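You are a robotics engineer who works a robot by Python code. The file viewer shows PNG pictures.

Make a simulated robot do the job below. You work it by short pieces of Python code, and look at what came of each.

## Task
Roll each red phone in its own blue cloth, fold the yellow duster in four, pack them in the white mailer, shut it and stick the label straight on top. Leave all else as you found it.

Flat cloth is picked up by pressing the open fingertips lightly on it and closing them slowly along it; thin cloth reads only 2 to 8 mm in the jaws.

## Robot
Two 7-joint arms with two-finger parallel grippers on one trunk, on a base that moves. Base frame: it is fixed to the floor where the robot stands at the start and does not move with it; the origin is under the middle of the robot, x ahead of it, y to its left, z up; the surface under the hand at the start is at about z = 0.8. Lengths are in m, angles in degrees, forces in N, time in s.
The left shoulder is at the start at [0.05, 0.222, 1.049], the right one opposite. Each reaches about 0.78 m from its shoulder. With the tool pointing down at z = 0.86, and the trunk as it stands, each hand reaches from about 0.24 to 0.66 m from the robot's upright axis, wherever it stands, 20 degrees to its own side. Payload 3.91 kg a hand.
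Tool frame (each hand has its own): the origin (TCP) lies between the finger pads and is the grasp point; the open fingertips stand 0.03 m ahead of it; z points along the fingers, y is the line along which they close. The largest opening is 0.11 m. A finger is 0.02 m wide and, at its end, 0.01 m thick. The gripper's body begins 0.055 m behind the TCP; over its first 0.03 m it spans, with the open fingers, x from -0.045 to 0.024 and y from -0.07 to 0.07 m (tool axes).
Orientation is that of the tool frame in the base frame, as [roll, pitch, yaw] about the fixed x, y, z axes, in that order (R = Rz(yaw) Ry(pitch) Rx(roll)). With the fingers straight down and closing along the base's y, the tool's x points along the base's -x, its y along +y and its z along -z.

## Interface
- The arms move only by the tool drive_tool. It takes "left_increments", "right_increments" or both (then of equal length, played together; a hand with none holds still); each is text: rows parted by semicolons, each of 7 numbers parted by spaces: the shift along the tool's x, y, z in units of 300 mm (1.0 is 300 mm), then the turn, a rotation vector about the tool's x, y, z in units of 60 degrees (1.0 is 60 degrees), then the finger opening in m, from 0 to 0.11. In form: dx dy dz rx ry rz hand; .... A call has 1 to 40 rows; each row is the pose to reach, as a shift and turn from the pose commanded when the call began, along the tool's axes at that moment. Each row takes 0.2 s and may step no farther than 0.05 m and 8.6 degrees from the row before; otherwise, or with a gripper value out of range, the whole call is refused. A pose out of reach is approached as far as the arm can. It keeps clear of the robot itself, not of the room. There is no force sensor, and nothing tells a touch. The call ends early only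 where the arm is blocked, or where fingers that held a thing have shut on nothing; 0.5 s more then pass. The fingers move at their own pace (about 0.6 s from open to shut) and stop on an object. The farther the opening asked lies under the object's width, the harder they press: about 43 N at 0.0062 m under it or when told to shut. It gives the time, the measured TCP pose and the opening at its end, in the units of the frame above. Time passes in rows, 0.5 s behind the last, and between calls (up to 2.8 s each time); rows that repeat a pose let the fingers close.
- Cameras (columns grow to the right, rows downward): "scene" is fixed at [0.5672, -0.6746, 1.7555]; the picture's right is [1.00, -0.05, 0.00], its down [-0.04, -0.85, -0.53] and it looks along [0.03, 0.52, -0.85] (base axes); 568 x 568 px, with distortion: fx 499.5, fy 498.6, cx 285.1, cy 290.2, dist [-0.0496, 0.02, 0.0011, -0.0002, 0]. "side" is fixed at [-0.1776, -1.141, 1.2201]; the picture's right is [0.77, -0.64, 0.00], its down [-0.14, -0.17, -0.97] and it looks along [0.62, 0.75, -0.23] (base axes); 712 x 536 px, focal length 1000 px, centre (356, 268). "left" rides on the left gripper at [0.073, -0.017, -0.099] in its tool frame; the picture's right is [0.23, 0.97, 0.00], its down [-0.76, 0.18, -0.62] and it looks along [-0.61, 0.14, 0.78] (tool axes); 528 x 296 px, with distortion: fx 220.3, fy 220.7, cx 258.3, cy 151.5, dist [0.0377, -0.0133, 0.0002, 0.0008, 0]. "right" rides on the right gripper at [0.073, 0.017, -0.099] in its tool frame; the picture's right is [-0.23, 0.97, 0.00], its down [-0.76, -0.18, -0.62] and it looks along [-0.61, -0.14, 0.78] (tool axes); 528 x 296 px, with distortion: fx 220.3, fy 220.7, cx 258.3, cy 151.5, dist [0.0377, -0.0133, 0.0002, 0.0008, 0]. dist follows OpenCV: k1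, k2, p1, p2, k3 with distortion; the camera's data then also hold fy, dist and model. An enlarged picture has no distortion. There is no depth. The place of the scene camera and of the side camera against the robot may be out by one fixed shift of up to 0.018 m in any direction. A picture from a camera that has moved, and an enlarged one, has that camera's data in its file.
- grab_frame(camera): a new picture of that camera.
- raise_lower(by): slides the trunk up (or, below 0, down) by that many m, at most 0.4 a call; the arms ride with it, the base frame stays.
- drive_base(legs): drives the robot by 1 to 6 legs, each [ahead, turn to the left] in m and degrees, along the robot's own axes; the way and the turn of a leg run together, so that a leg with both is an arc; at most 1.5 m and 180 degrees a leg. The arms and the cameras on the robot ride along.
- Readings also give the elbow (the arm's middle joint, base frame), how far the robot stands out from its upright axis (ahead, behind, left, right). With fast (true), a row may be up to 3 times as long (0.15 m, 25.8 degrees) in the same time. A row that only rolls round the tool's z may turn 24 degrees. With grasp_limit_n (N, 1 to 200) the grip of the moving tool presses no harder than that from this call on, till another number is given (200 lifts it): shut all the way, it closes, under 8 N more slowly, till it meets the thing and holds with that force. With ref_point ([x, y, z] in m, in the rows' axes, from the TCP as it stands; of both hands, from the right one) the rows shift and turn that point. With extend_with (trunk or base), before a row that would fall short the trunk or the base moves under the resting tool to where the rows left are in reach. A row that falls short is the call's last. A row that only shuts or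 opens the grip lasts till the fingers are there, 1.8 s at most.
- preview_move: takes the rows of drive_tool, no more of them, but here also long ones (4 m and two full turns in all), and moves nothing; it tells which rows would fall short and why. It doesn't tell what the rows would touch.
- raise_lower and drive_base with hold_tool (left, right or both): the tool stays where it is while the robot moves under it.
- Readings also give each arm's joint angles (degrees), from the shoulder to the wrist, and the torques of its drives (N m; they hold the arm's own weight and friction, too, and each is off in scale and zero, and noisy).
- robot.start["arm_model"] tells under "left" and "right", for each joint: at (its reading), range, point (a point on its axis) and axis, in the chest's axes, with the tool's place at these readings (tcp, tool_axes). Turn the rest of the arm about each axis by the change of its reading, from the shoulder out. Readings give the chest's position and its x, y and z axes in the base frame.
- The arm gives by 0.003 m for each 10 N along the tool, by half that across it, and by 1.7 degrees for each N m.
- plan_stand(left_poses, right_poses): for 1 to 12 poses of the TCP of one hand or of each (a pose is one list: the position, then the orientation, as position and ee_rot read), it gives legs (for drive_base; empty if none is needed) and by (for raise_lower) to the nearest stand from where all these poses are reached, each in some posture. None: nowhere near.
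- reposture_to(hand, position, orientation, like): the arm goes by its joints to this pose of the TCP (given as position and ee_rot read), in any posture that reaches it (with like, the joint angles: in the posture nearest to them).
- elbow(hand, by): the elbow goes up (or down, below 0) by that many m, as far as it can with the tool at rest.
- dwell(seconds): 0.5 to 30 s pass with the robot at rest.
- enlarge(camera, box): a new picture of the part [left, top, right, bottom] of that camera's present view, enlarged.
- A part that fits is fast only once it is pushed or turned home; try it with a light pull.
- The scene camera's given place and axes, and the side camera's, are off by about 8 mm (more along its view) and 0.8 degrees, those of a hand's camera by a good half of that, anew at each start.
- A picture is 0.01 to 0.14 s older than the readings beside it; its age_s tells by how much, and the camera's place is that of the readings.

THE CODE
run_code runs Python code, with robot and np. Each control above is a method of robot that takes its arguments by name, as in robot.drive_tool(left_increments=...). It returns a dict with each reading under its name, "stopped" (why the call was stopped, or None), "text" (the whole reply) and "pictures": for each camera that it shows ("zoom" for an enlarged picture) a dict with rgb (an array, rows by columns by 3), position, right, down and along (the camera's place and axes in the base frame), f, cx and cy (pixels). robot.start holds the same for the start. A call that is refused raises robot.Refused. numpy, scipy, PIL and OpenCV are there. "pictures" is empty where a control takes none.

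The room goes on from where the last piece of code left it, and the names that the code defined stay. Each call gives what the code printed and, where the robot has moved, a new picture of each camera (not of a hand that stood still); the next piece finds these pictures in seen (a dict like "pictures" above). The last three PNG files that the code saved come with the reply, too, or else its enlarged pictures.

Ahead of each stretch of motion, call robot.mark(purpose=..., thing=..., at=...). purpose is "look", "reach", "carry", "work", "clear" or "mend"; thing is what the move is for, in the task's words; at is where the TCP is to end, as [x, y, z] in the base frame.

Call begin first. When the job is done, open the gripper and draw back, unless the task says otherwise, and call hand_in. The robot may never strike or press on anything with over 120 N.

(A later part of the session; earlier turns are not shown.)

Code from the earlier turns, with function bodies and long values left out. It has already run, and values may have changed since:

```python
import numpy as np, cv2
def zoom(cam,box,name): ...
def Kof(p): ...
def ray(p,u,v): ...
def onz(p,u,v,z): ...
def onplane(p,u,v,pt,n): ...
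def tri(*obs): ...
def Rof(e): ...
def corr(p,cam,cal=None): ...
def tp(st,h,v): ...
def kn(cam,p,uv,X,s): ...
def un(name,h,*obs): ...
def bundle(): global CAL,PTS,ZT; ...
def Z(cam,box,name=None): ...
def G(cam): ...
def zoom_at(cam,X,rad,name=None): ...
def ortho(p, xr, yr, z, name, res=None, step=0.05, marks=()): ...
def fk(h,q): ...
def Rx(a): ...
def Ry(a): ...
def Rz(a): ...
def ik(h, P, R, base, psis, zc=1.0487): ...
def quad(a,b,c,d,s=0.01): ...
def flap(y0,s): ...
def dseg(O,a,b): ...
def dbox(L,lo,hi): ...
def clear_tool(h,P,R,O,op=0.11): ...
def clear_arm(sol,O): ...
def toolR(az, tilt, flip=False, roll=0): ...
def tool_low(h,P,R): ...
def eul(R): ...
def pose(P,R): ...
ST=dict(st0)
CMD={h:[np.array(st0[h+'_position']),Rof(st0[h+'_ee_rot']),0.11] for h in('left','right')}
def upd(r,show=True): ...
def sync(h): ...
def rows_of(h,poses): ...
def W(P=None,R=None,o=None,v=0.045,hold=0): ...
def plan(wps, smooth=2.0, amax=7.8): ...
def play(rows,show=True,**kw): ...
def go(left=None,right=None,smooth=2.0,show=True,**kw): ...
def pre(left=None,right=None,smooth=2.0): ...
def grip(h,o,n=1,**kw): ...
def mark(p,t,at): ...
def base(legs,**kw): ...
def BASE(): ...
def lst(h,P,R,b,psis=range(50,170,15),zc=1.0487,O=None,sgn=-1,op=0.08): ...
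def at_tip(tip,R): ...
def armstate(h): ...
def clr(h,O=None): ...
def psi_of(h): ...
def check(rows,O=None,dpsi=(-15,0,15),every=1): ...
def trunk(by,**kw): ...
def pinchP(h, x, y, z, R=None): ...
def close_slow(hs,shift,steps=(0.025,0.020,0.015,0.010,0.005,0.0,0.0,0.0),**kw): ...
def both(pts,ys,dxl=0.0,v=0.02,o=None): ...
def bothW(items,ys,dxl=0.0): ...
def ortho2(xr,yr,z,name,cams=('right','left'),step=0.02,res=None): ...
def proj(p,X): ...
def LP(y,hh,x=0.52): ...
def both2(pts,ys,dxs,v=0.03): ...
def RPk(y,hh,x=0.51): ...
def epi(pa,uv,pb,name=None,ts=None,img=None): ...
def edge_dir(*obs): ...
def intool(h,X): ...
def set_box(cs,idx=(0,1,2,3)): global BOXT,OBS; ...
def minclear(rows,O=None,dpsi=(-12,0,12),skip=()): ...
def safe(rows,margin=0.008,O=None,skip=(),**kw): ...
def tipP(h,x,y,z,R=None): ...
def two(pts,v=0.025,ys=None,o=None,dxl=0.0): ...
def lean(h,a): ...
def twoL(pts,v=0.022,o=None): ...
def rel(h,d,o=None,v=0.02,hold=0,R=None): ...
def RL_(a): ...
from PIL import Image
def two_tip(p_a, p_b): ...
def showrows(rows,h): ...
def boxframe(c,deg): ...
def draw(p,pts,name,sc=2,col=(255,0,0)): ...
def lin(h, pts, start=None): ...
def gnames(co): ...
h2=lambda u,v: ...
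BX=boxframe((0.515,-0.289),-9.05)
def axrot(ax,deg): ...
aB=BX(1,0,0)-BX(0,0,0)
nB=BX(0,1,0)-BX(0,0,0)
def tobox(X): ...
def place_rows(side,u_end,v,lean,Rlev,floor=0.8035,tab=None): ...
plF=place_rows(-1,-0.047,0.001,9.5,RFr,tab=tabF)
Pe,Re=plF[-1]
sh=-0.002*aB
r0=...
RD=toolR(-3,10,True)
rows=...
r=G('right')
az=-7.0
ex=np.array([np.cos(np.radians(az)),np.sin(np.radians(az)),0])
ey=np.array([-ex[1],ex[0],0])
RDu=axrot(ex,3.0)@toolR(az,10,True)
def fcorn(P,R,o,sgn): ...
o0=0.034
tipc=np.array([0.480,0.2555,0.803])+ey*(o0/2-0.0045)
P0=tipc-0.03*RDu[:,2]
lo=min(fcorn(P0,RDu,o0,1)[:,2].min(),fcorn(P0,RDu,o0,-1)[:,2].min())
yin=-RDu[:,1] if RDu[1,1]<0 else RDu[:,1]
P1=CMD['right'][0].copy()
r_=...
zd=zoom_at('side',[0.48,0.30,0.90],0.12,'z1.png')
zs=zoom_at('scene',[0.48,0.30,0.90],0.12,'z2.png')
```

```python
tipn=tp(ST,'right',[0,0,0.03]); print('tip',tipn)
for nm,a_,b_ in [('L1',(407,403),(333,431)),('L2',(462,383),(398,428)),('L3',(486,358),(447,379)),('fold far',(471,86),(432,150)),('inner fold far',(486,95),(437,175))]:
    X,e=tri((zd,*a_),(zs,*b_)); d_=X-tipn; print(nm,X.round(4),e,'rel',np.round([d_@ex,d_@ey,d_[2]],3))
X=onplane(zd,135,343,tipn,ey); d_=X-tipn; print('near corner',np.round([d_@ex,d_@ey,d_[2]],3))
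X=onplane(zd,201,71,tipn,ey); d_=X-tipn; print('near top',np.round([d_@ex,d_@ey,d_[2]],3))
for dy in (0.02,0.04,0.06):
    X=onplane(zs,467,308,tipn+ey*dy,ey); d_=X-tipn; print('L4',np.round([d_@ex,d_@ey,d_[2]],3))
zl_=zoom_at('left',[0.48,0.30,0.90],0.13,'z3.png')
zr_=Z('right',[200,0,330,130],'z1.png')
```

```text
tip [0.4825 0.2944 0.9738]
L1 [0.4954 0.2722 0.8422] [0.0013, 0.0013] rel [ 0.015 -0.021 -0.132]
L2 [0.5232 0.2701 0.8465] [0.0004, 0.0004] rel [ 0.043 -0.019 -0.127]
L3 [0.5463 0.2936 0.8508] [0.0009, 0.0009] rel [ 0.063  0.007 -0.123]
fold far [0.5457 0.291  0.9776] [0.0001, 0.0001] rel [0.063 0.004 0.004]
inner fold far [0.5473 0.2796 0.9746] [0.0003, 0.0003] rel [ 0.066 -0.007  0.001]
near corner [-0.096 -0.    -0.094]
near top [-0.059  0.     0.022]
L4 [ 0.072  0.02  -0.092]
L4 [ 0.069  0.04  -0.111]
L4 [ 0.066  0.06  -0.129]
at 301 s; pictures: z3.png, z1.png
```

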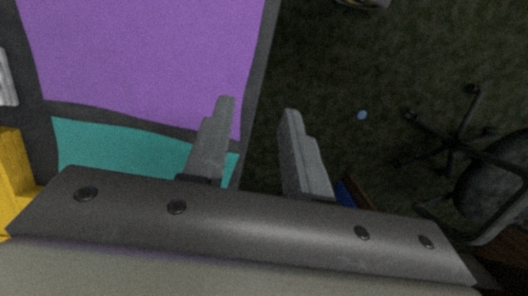

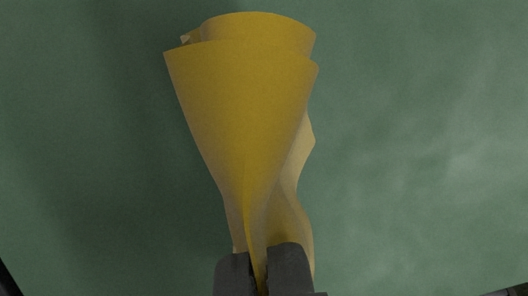

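```python
def Rdu(tilt,roll): return axrot(aB,roll)@toolR(-9.05,tilt,True)
uD=0.008; zS=0.822
path=[(0.088,0.142,0),(0.080,0.131,0),(0.060,0.123,0),(0.036,0.112,-1),(0.010,0.097,-2),(-0.014,0.078,-3),(-0.035,0.056,-4),(-0.053,0.035,-5),(-0.066,0.018,-5),(-0.074,0.008,-5)]
layD=[]
for v_,h_,ro in path:
    R=Rdu(14,ro); layD.append((BX(uD,v_,zS+h_)-0.03*R[:,2],R,0.0))
Ra_=Rdu(15,0)
rowsD=pre(right=[W(np.array([0.49,0.15,1.075]),Ra_,0,v=0.03),W(BX(uD-0.006,0.092,1.052)-0.03*Ra_[:,2],Ra_,0,v=0.03),W(BX(uD-0.002,0.088,1.01)-0.03*Ra_[:,2],Ra_,0,v=0.015),W(layD[0][0],layD[0][1],0,v=0.015)],smooth=1.5)
allD={'right':list(rowsD['right'])+layD[1:]+[layD[-1]]}
print(minclear(allD))
for P,R,o in allD['right']:
    body=tobox(P+np.array([[x,y,-0.055] for x in(-0.045,0.024) for y in(-0.072,0.072)])@R.T)
    print(tobox(P+0.03*R[:,2]).round(3),np.round(eul(R),1),'body -v corner',body[np.argsort(body[:,1])[:2]].round(3).tolist())
```

```text
rows 25 every row is in reach
(0.018, 'right', 33, 'body')
[-0.121  0.562  0.977] [-177.1  -10.3   -7.6] body -v corner [[-0.178, 0.485, 1.049], [-0.11, 0.486, 1.062]]
[-0.115  0.539  0.989] [-177.6  -11.1   -7.9] body -v corner [[-0.173, 0.463, 1.061], [-0.105, 0.464, 1.074]]
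[-0.108  0.514  1.002] [-178.2  -12.    -8.2] body -v corner [[-0.168, 0.438, 1.074], [-0.101, 0.439, 1.088]]
[-0.101  0.488  1.016] [-178.8  -12.9   -8.5] body -v corner [[-0.163, 0.414, 1.087], [-0.096, 0.414, 1.102]]
[-0.095  0.462  1.029] [-179.3  -13.8   -8.7] body -v corner [[-0.158, 0.389, 1.1], [-0.091, 0.389, 1.116]]
[-0.088  0.436  1.041] [-179.8  -14.7   -9. ] body -v corner [[-0.153, 0.364, 1.112], [-0.086, 0.364, 1.129]]
[-0.081  0.409  1.046] [-180.  -15.   -9.] body -v corner [[-0.146, 0.337, 1.117], [-0.079, 0.337, 1.135]]
[-0.073  0.381  1.047] [180. -15.  -9.] body -v corner [[-0.139, 0.309, 1.117], [-0.072, 0.309, 1.135]]
[-0.066  0.352  1.047] [180. -15.  -9.] body -v corner [[-0.131, 0.28, 1.118], [-0.065, 0.28, 1.136]]
[-0.058  0.324  1.048] [180. -15.  -9.] body -v corner [[-0.124, 0.252, 1.118], [-0.057, 0.252, 1.136]]
[-0.051  0.296  1.048] [180. -15.  -9.] body -v corner [[-0.117, 0.224, 1.119], [-0.05, 0.224, 1.137]]
[-0.044  0.267  1.049] [180. -15.  -9.] body -v corner [[-0.109, 0.195, 1.119], [-0.043, 0.195, 1.137]]
[-0.036  0.239  1.049] [180. -15.  -9.] body -v corner [[-0.102, 0.167, 1.12], [-0.035, 0.167, 1.138]]
[-0.029  0.211  1.05 ] [180. -15.  -9.] body -v corner [[-0.028, 0.139, 1.138], [-0.094, 0.139, 1.12]]
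[-0.022  0.183  1.05 ] [180. -15.  -9.] body -v corner [[-0.087, 0.111, 1.121], [-0.02, 0.111, 1.139]]
[-0.014  0.154  1.051] [180. -15.  -9.] body -v corner [[-0.08, 0.082, 1.121], [-0.013, 0.082, 1.139]]
[-0.007  0.126  1.051] [180. -15.  -9.] body -v corner [[-0.006, 0.054, 1.14], [-0.072, 0.054, 1.122]]
[-0.     0.101  1.05 ] [180. -15.  -9.] body -v corner [[-0.066, 0.029, 1.121], [0.001, 0.029, 1.138]]
[0.003 0.091 1.04 ] [180. -15.  -9.] body -v corner [[-0.062, 0.019, 1.111], [0.004, 0.019, 1.129]]
[0.004 0.09  1.026] [180. -15.  -9.] body -v corner [[0.006, 0.018, 1.114], [-0.061, 0.018, 1.096]]
[0.006 0.088 1.011] [180.  -14.9  -9. ] body -v corner [[-0.06, 0.016, 1.082], [0.007, 0.016, 1.1]]
[0.007 0.088 0.997] [180.  -14.7  -9. ] body -v corner [[-0.059, 0.016, 1.067], [0.008, 0.016, 1.085]]
[0.007 0.088 0.982] [180.  -14.4  -9. ] body -v corner [[-0.057, 0.016, 1.053], [0.009, 0.016, 1.07]]
[0.008 0.088 0.969] [180.  -14.1  -9. ] body -v corner [[0.01, 0.016, 1.057], [-0.057, 0.016, 1.04]]
[0.008 0.088 0.964] [180. -14.  -9.] body -v corner [[-0.056, 0.016, 1.036], [0.011, 0.016, 1.052]]
[0.008 0.08  0.953] [180. -14.  -9.] body -v corner [[-0.056, 0.008, 1.025], [0.011, 0.008, 1.041]]
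[0.008 0.06  0.945] [180. -14.  -9.] body -v corner [[-0.056, -0.012, 1.017], [0.011, -0.012, 1.033]]
[0.008 0.036 0.934] [179.  -14.   -8.8] body -v corner [[-0.056, -0.035, 1.007], [0.011, -0.034, 1.024]]
[0.008 0.01  0.919] [177.9 -14.   -8.6] body -v corner [[-0.056, -0.059, 0.993], [0.011, -0.059, 1.01]]
[ 0.008 -0.014  0.9  ] [176.9 -14.   -8.3] body -v corner [[-0.056, -0.082, 0.975], [0.011, -0.081, 0.992]]
[ 0.008 -0.035  0.878] [175.9 -14.   -8.1] body -v corner [[-0.056, -0.102, 0.954], [0.011, -0.101, 0.971]]
[ 0.008 -0.053  0.857] [174.8 -13.9  -7.8] body -v corner [[-0.056, -0.118, 0.935], [0.011, -0.117, 0.951]]
[ 0.008 -0.066  0.84 ] [174.8 -13.9  -7.8] body -v corner [[-0.056, -0.131, 0.918], [0.011, -0.13, 0.934]]
[ 0.008 -0.074  0.83 ] [174.8 -13.9  -7.8] body -v corner [[-0.056, -0.139, 0.908], [0.011, -0.138, 0.924]]
[ 0.008 -0.074  0.83 ] [174.8 -13.9  -7.8] body -v corner [[-0.056, -0.139, 0.908], [0.011, -0.138, 0.924]]
at 301 s; pictures: scene, side
```

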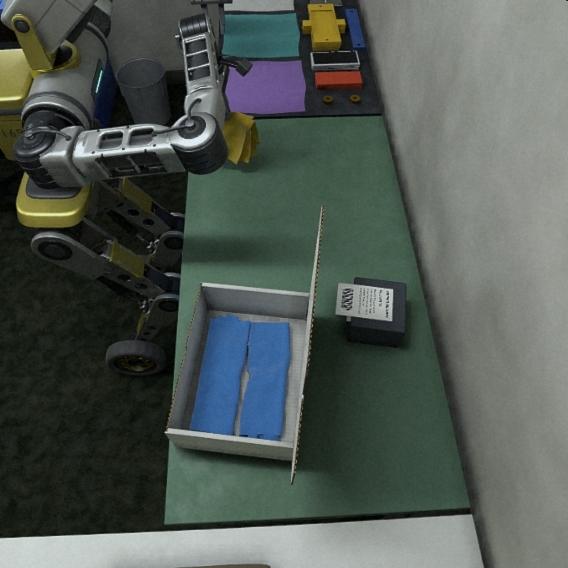

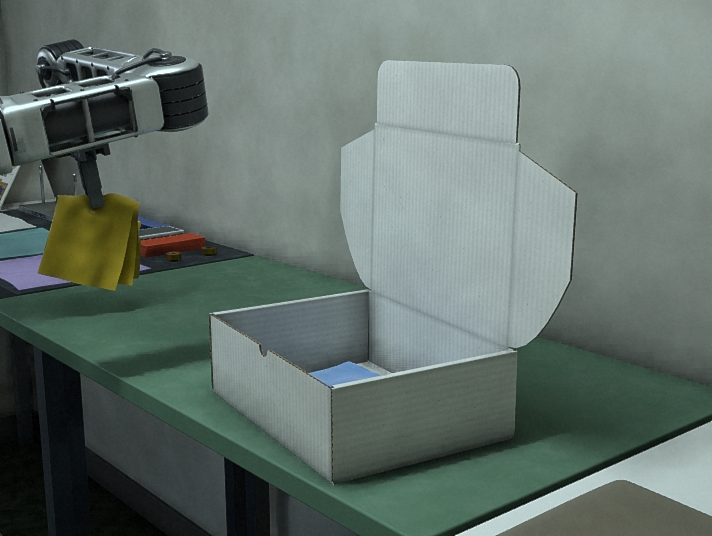

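```python
safe({'right':list(rowsD['right'])})
zd=zoom_at('side',BX(0,0.08,0.92),0.14,'z1.png'); zs=zoom_at('scene',BX(0,0.06,0.87),0.15,'z2.png')
```

```text
min clearance (0.036, 'right', 24, 'cam')
right n 25 at [0.5291, -0.202, 0.9933] err mm [-0.5  0.2  0.2] deg 0.1 op 0.0036 elb [0.21, -0.26, 1.114] q [91.8, 85.9, -79.0, 102.6, -93.2, 89.9, 26.0] zc 1.109
at 306 s; pictures: scene, right, side, z1.png, z2.png
```

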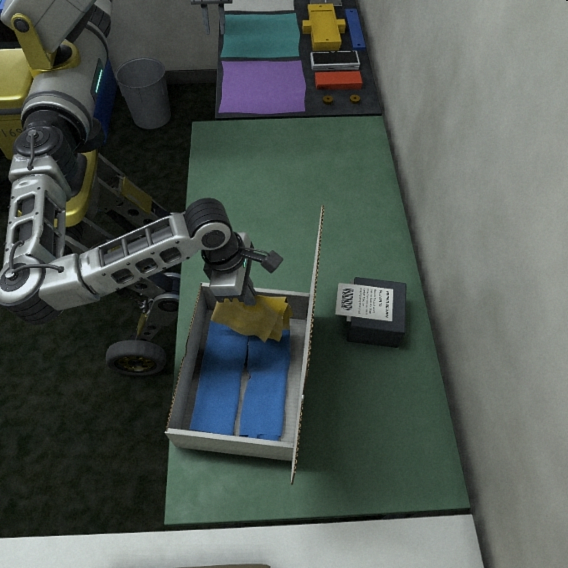

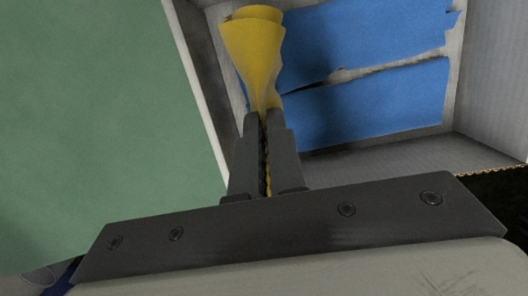

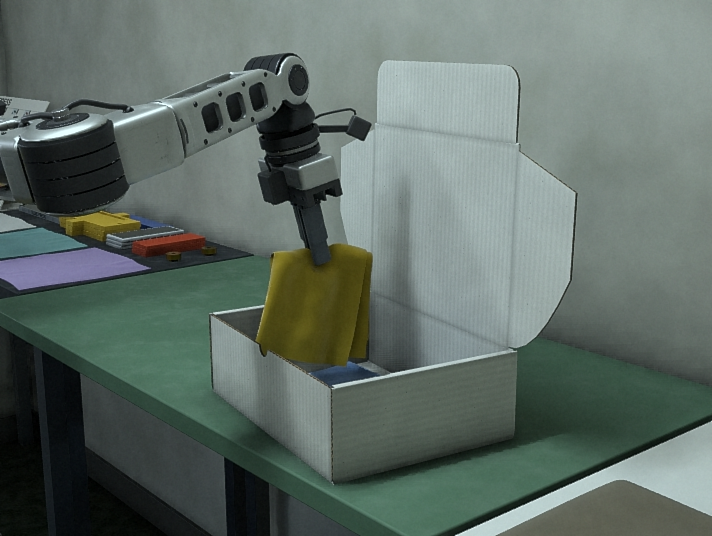

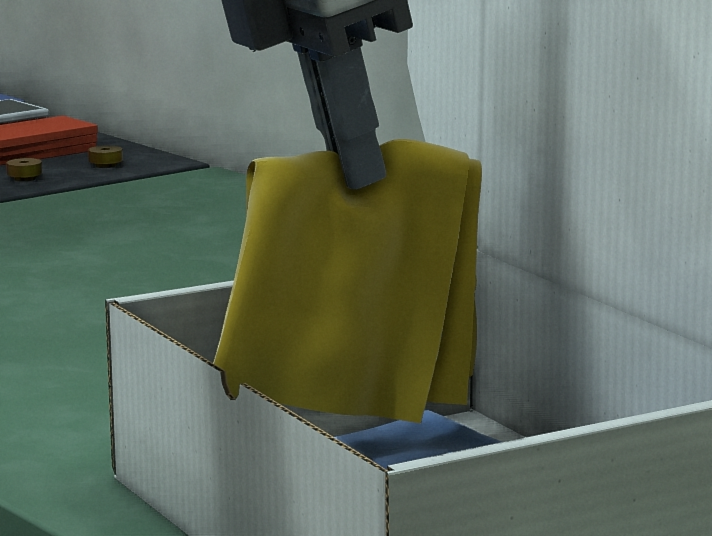

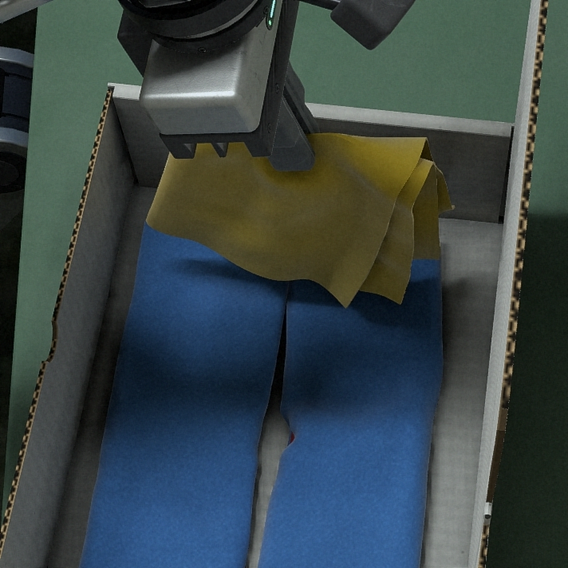

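```python
st=CMD['right']
seq=[]
prev=(st[0],st[1],0.0)
for P,R,o in layD[1:]:
    seq+=lin('right',[(P,R,0.0,2 if np.linalg.norm(P-prev[0])>0.024 else 1)],start=prev); prev=(P,R,0.0)
mark('carry','yellow duster',layD[-1][0])
safe({'right':seq})
zs=zoom_at('scene',BX(0,0.0,0.83),0.16,'z2.png')
```

```text
min clearance (0.018, 'right', 13, 'body')
right n 14 at [0.5036, -0.3592, 0.8597] err mm [-0.9  0.5  0.7] deg 0.1 op 0.0036 elb [0.188, -0.263, 1.105] q [75.9, 90.1, -88.6, 78.9, -92.4, 63.3, -1.0] zc 1.109
at 310 s; pictures: scene, right, side, z2.png
```

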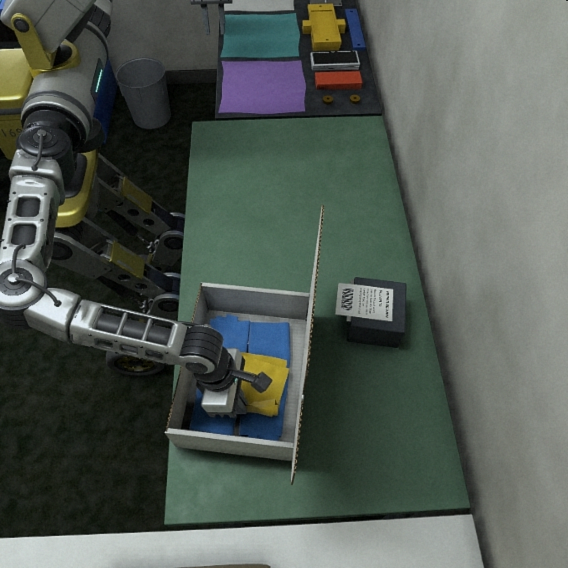

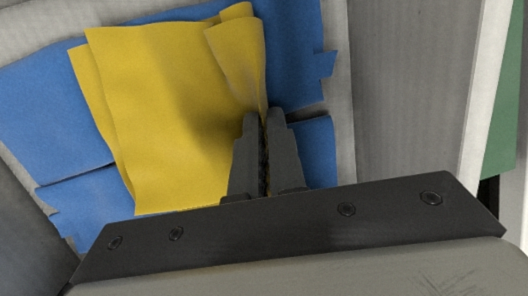

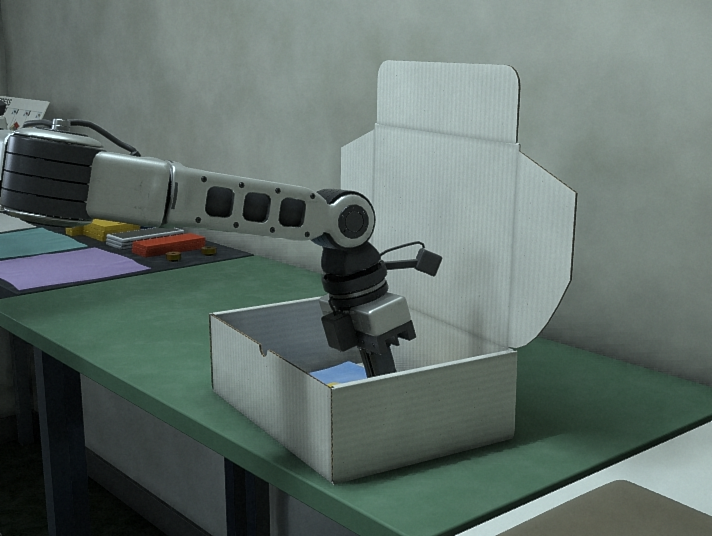

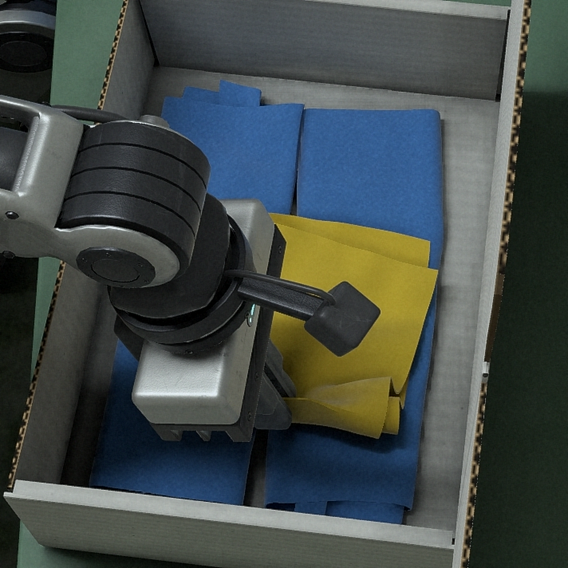

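```python
zr_=Z('right',[150,0,330,125],'z1.png')
Image.fromarray(zr_['rgb']).resize((1056,592),Image.LANCZOS).save('z1.png')
zs=zoom_at('scene',BX(0.04,-0.07,0.835),0.06,'z2.png')
```

```text
at 310 s; pictures: z1.png, z2.png
```

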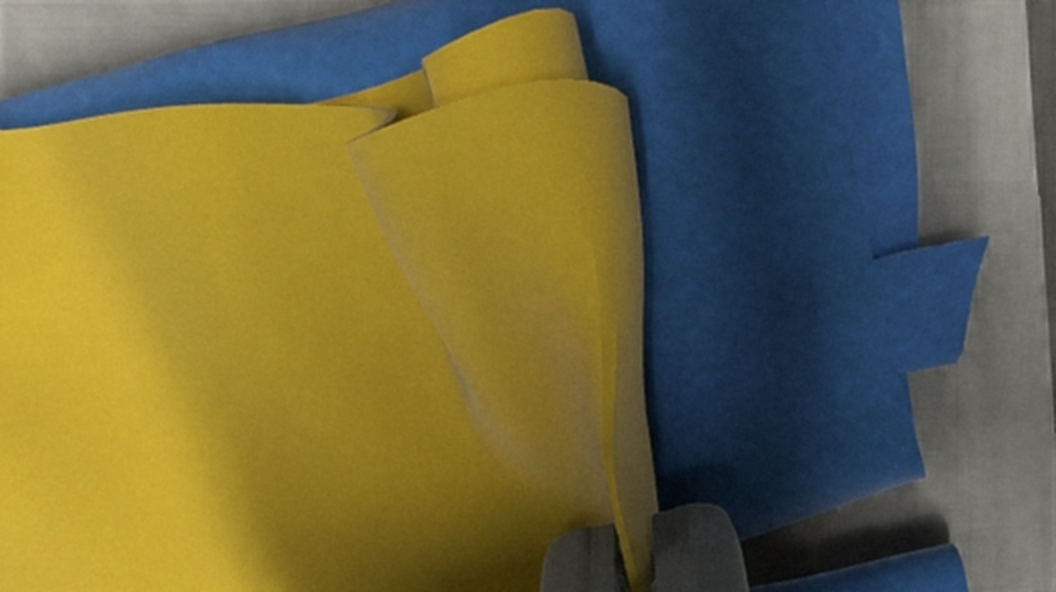

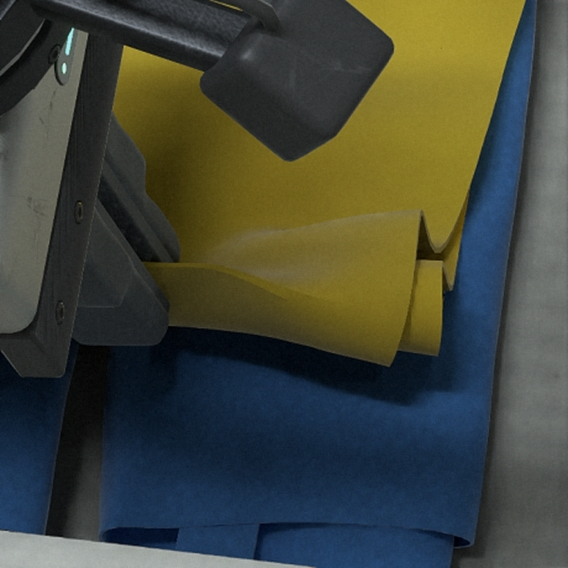

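```python
Pe,Re,_=layD[-1]
mark('clear','yellow duster',Pe+[0,0,0.11])
d_=lambda dv,dz,du=0: Pe+nB*dv+aB*du+np.array([0,0,dz])
r0=lin('right',[(d_(-0.005,0),Re,0.014,1),(d_(-0.012,0),Re,0.028,1),(d_(-0.016,0.001),Re,0.028,1),(d_(-0.024,0.006),Re,0.028,1),(d_(-0.031,0.014),Re,0.028,1),(d_(-0.033,0.026),Re,0.028,1),(d_(-0.030,0.05,-0.004),Re,0.028,1),(d_(-0.018,0.085,-0.012),Re,0.028,1),(d_(0.0,0.11,-0.022),Re,0.028,1)])
print(minclear({'right':r0}))
safe({'right':r0},margin=0.004)
zs=zoom_at('scene',BX(0,0.0,0.83),0.16,'z2.png')
r=G('right'); Image.fromarray(r['rgb']).resize((1056,592),Image.LANCZOS).save('z1.png')
```

```text
(0.01, 'right', 1, 'body')
min clearance (0.01, 'right', 1, 'body')
right n 9 at [0.4822, -0.3565, 0.9692] err mm [-0.6 -0.3  0.2] deg 0.2 op 0.0276 elb [0.161, -0.263, 1.115] q [83.1, 95.3, -75.6, 84.6, -94.7, 83.3, -1.8] zc 1.109
at 312 s; pictures: scene, right, side, z2.png, z1.png
```

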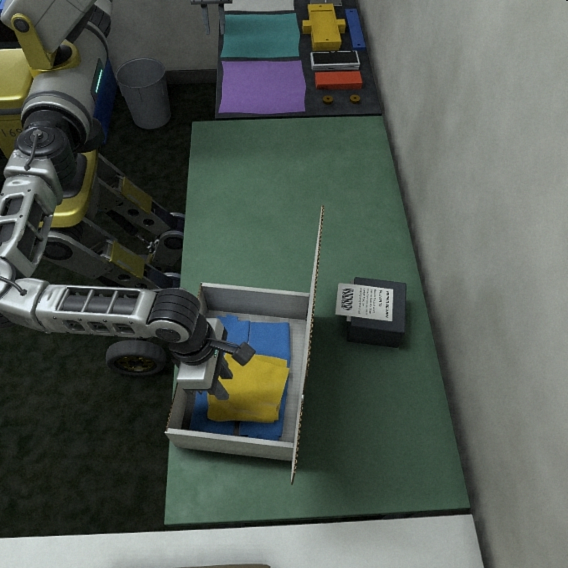

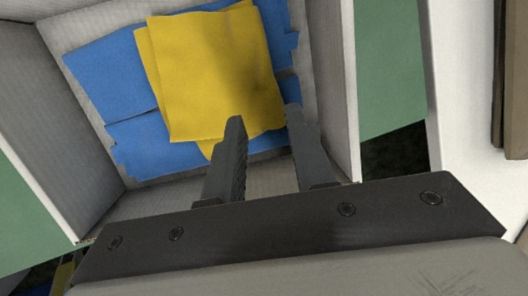

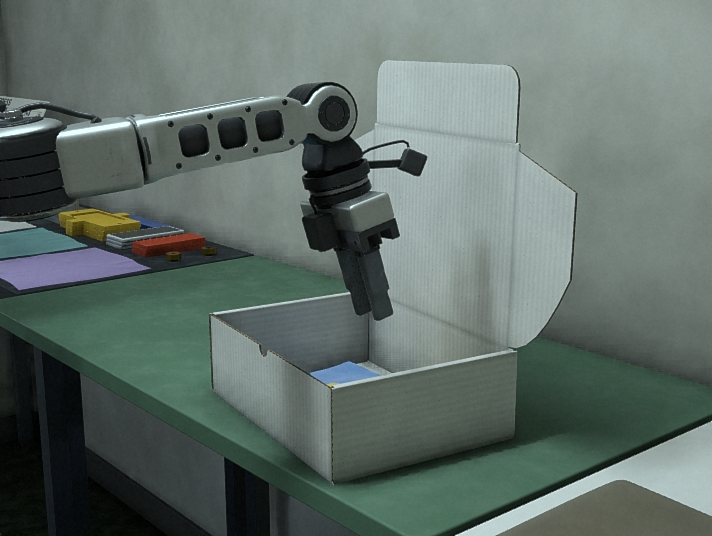

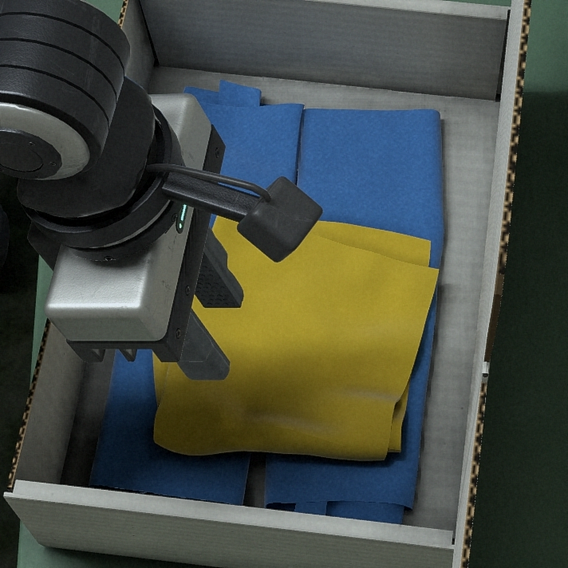

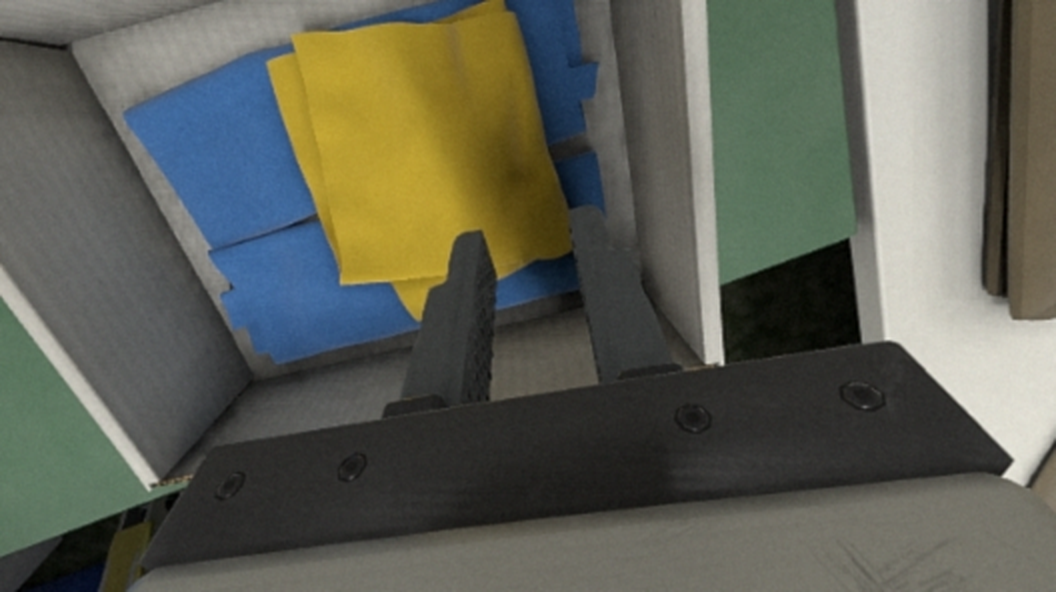

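```python
ortho(r,(0.39,0.63),(-0.44,-0.18),0.822,'o1.png',step=0.02)
for nm,uv in dict(top_near=(341,284),low_near=(420,322),top_far=(292,35),L3_far=(267,59),fold_far=(514,12),fold_near=(572,252),low_edge=(392,283)).items():
    print(nm,tobox(onz(r,*h2(*uv),0.822)).round(3))
zr_=Z('right',[150,100,310,190],'z1.png')
Image.fromarray(zr_['rgb']).resize((1056,592),Image.LANCZOS).save('z1.png')
```

```text
top_near [-0.046  0.048  0.822]
low_near [-0.083  0.008  0.822]
top_far [0.085 0.021 0.822]
L3_far [0.078 0.038 0.822]
fold_far [ 0.071 -0.091  0.822]
fold_near [-0.059 -0.098  0.822]
low_edge [-0.053  0.017  0.822]
at 312 s; pictures: o1.png, z1.png
```

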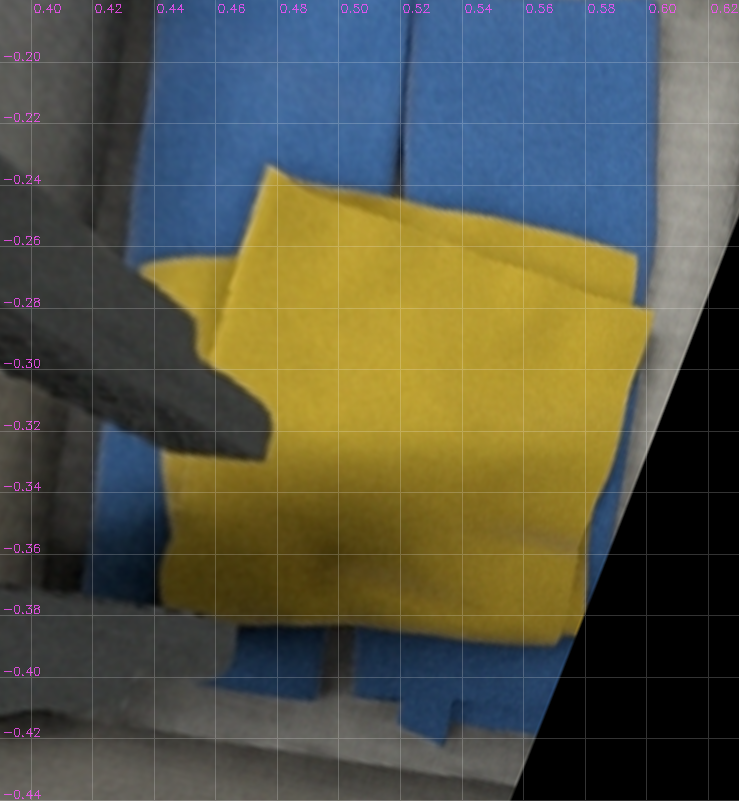

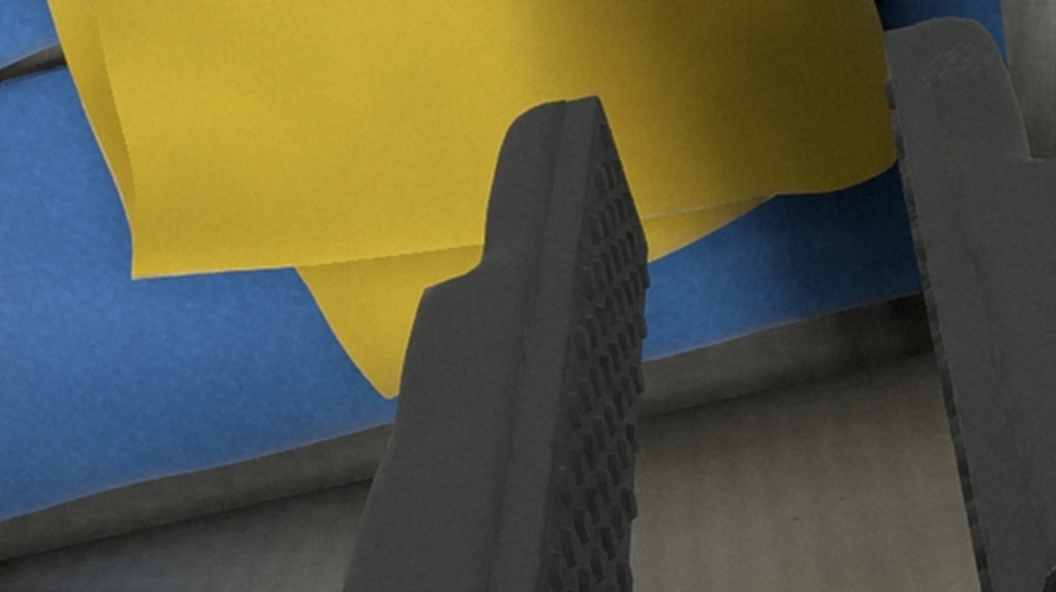

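```python
Rq=toolR(-9.05-10,-3,True)
tq=BX(-0.036,0.021,0.832)
Pq=tq-0.03*Rq[:,2]
rows=pre(right=[W(Pq+[0,-0.008,0.055],Rq,0.024,v=0.03),W(Pq,Rq,0.024,v=0.02)],smooth=1.5)
mark('mend','yellow duster',Pq)
safe(rows,margin=0.006)
r=G('right'); Image.fromarray(r['rgb']).resize((1056,592),Image.LANCZOS).save('z1.png')
zr_=Z('right',[180,50,340,170],'z2.png')
Image.fromarray(zr_['rgb']).resize((1056,592),Image.LANCZOS).save('z2.png')
zs=zoom_at('scene',BX(0,0.0,0.83),0.16,'z3.png')
```

```text
rows 8 every row is in reach
min clearance (0.038, 'right', 4, 'cam')
right n 8 at [0.4834, -0.2629, 0.8622] err mm [-0.8  0.2  0.2] deg 0.2 op 0.0246 elb [0.208, -0.261, 1.099] q [71.7, 86.1, -81.2, 88.5, -89.7, 83.2, 21.7] zc 1.109
at 314 s; pictures: scene, right, side, z1.png, z2.png, z3.png
```

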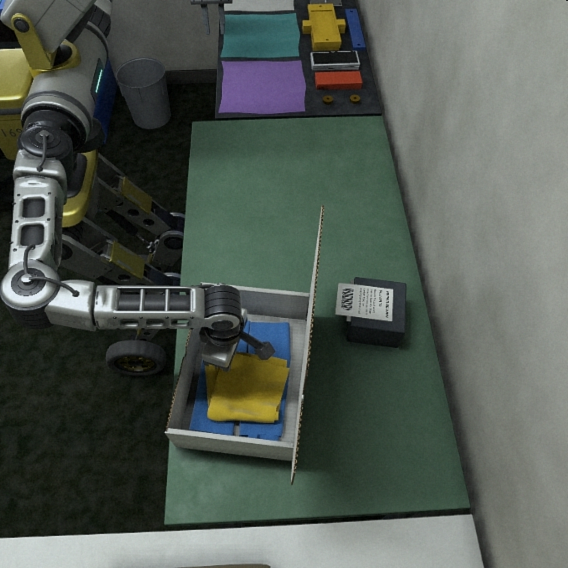

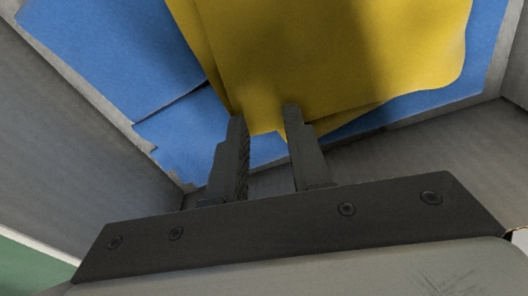

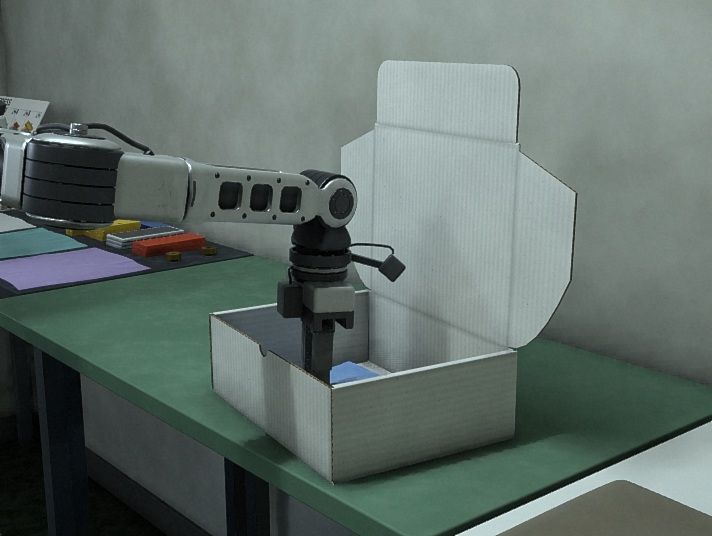

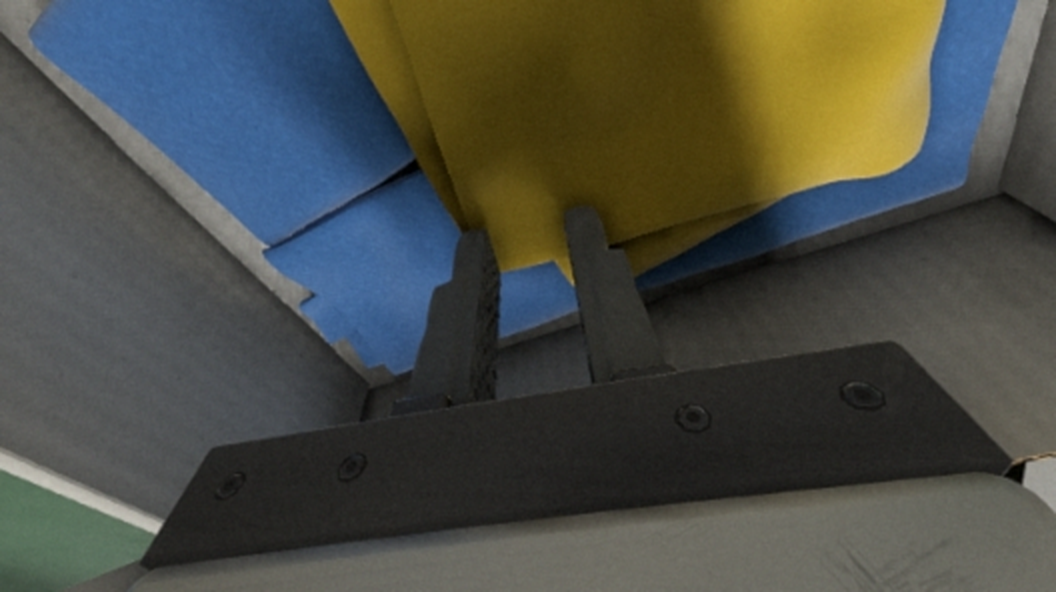

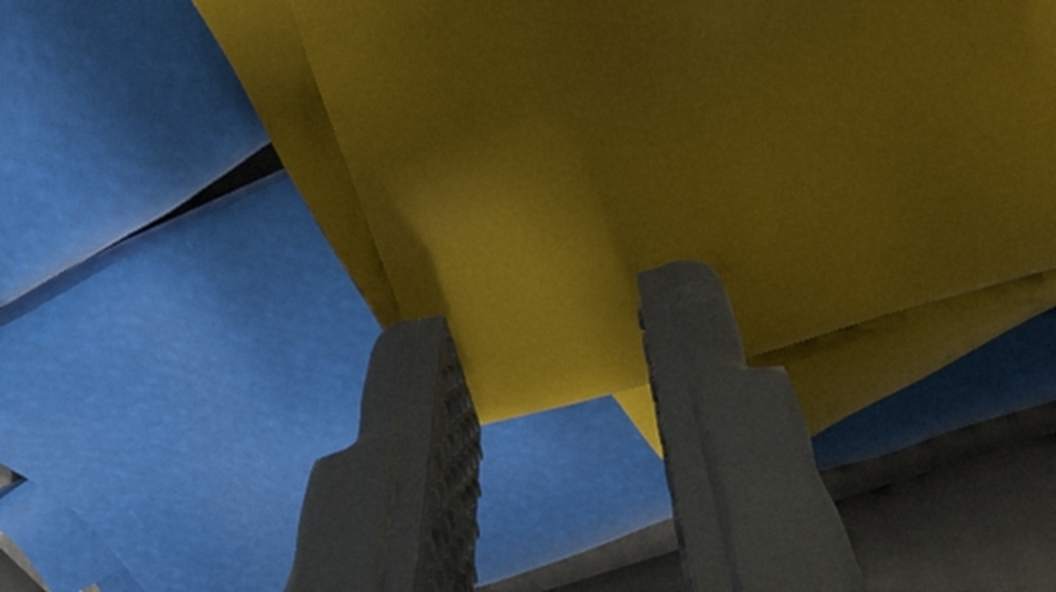

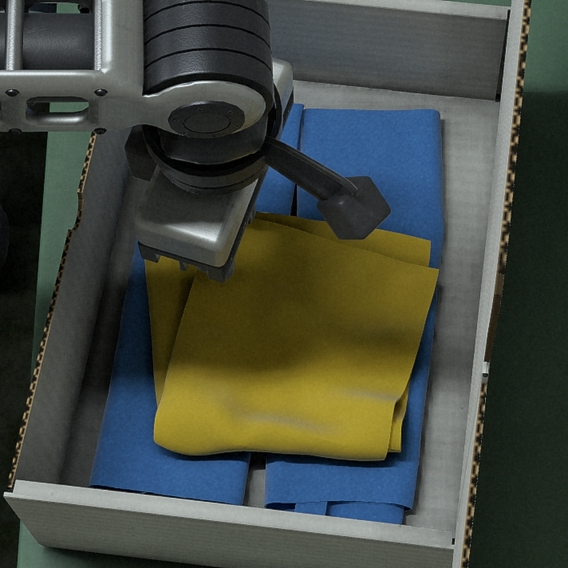

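```python
for a_,b_ in [((785,198),(158,403)),((415,163),(296,216)),((268,247),(303,104)),((30,35),(439,110))]:
    X,e=tri((r,*h2(*a_)),(zs,*b_)); print(tobox(X).round(4),e)
print(ST['right_position'],CMD['right'][0], ST['right_joint torques'])
```

```text
[-0.0657 -0.0683  0.8099] [0.0037, 0.0037]
[-0.0036  0.0512  0.8086] [0.0001, 0.0001]
[-0.0121  0.1289  0.8029] [0.0005, 0.0005]
[0.0727 0.1321 0.8082] [0.0003, 0.0003]
[0.4834, -0.2629, 0.8622] [ 0.4842 -0.2631  0.862 ] [6.76, 2.99, 5.65, -1.34, -0.29, 0.17, 0.19]
at 314 s; pictures: none, as the robot has not moved
```

```python
Rq2=axrot(aB,-1.5)@Rq
def tipP_(u,v,z,R): return BX(u,v,z)-0.03*R[:,2]
safe({'right':lin('right',[(tipP_(-0.036,0.021,0.822),Rq2,0.024,1),(tipP_(-0.036,0.021,0.8175),Rq2,0.024,1)])},margin=0.004)
print(ST['right_joint torques'])
```

```text
Traceback (most recent call last):
  File "code141", line 3, in <module>
    safe({'right':lin('right',[(tipP_(-0.036,0.021,0.822),Rq2,0.024,1),(tipP_(-0.036,0.021,0.8175),Rq2,0.024,1)])},margin=0.004)
                                ~~~~~^^^^^^^^^^^^^^^^^^^^
TypeError: tipP_() missing 1 required positional argument: 'R'
at 314 s; pictures: none, as the robot has not moved
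```

```python
safe({'right':lin('right',[(tipP_(-0.036,0.021,0.822,Rq2),Rq2,0.024,1),(tipP_(-0.036,0.021,0.8175,Rq2),Rq2,0.024,1)])},margin=0.004)
print(ST['right_joint torques'])
zr_=Z('right',[180,50,340,170],'z2.png')
Image.fromarray(zr_['rgb']).resize((1056,592),Image.LANCZOS).save('z2.png')
```

```text
min clearance (0.03, 'right', 1, 'side')
right n 2 at [0.4839, -0.2623, 0.8482] err mm [-0.5  0.   0.7] deg 0.3 op 0.0246 elb [0.212, -0.26, 1.097] q [70.3, 85.2, -82.1, 88.4, -91.5, 81.6, 22.9] zc 1.109
[6.24, 3.02, 5.37, -1.76, -0.34, 0.17, 0.22]
at 315 s; pictures: scene, right, side, z2.png
```

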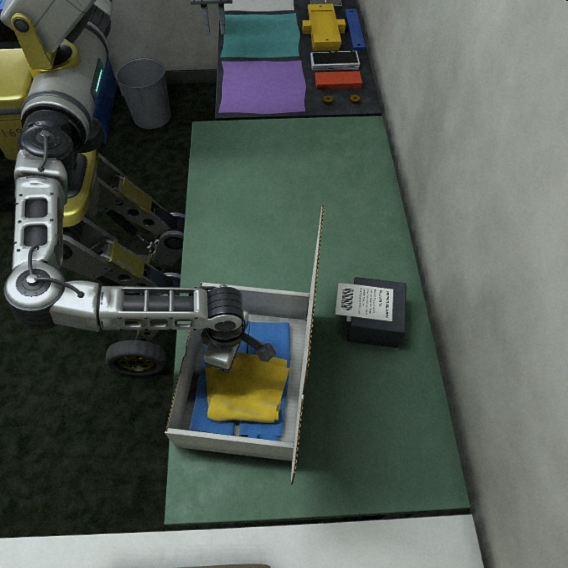

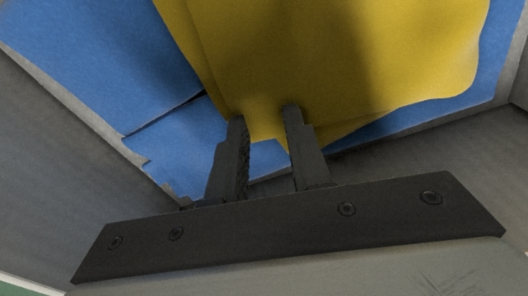

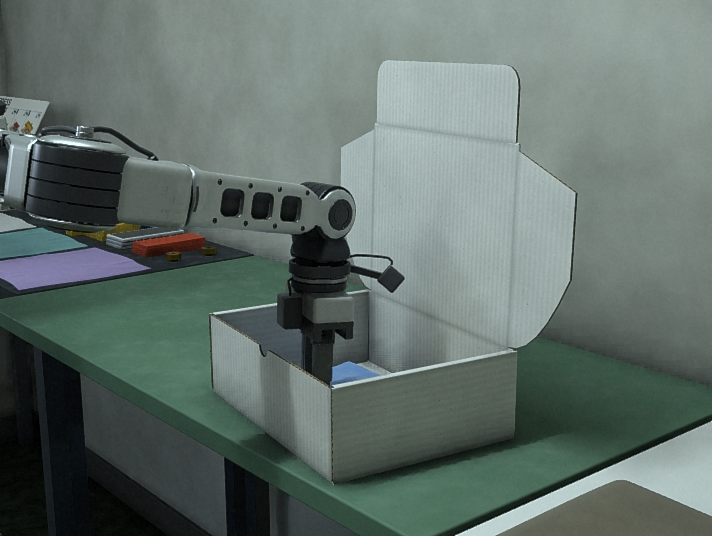

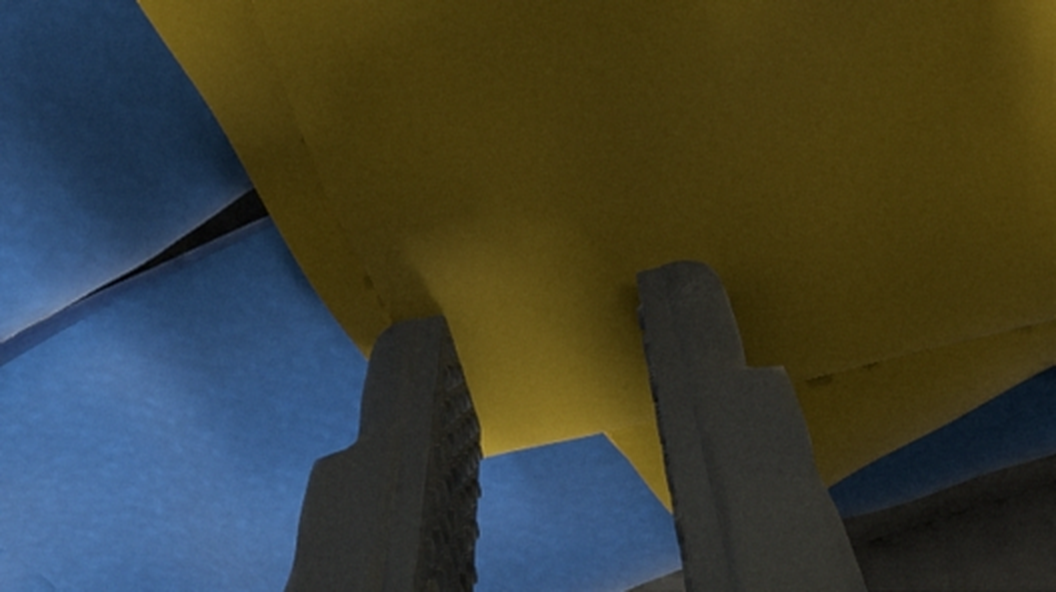

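```python
safe({'right':lin('right',[(tipP_(-0.036,0.021,0.8160,Rq2),Rq2,0.024,1)])},margin=0.004)
print(ST['right_joint torques'])
```

```text
min clearance (0.029, 'right', 0, 'side')
right n 1 at [0.4839, -0.2622, 0.8474] err mm [-0.5  0.1  1.4] deg 0.3 op 0.0246 elb [0.2119, -0.26, 1.096] q [70.2, 85.1, -82.1, 88.4, -91.5, 81.5, 22.9] zc 1.1091
[5.92, 2.72, 5.02, -1.7, -0.33, 0.2, 0.21]
at 316 s; pictures: scene, side
```

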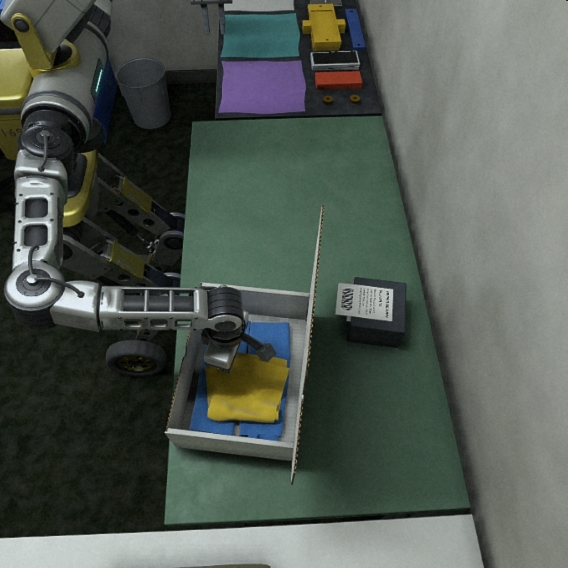

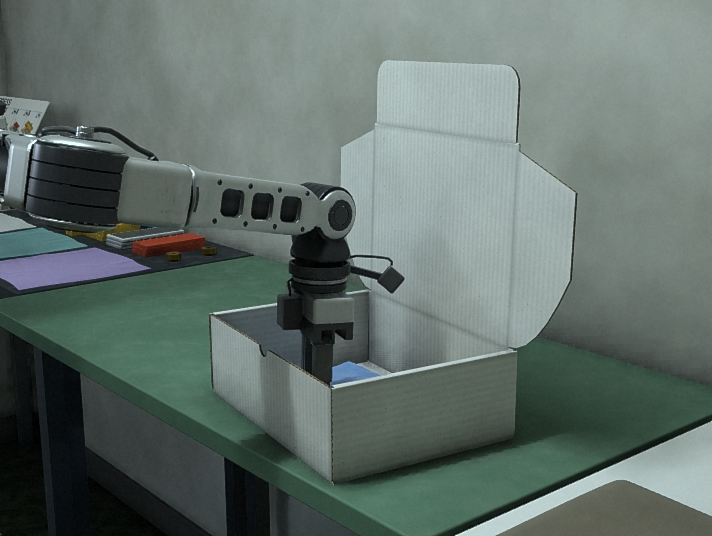

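```python
Pz=CMD['right'][0].copy(); ydir=Rq2[:,1]*(1 if Rq2[1,1]<0 else -1)   # toward -v
ydir=ydir*np.array([1,1,0])
r_=[(Pz+ydir*(0.024-max(o,0.003))/2,Rq2,o) for o in (0.020,0.016,0.012,0.007,0.003,0.0,0.0,0.0)]
safe({'right':r_},margin=0.004)
Pz2=CMD['right'][0].copy()
safe({'right':lin('right',[(Pz2+[0,0,0.006],Rq2,0,1),(Pz2+[0,0,0.018]-0.003*aB,Rq2,0,2)])},margin=0.004)
r=G('right'); Image.fromarray(r['rgb']).resize((1056,592),Image.LANCZOS).save('z1.png')
zs=zoom_at('scene',BX(0,0.0,0.83),0.16,'z3.png')
```

```text
min clearance (0.028, 'right', 2, 'side')
right n 8 at [0.4807, -0.271, 0.8474] err mm [-0.2  1.3  1.4] deg 0.4 op 0.0018 elb [0.208, -0.26, 1.098] q [69.9, 85.9, -82.0, 87.4, -91.0, 80.9, 20.9] zc 1.109
min clearance (0.033, 'right', 0, 'side')
right n 3 at [0.4773, -0.2719, 0.8644] err mm [-0.7 -0.1  0.4] deg 0.3 op 0.0 elb [0.203, -0.261, 1.101] q [71.1, 87.1, -80.5, 88.7, -90.9, 83.8, 21.0] zc 1.109
at 323 s; pictures: scene, right, side, z1.png, z3.png
```

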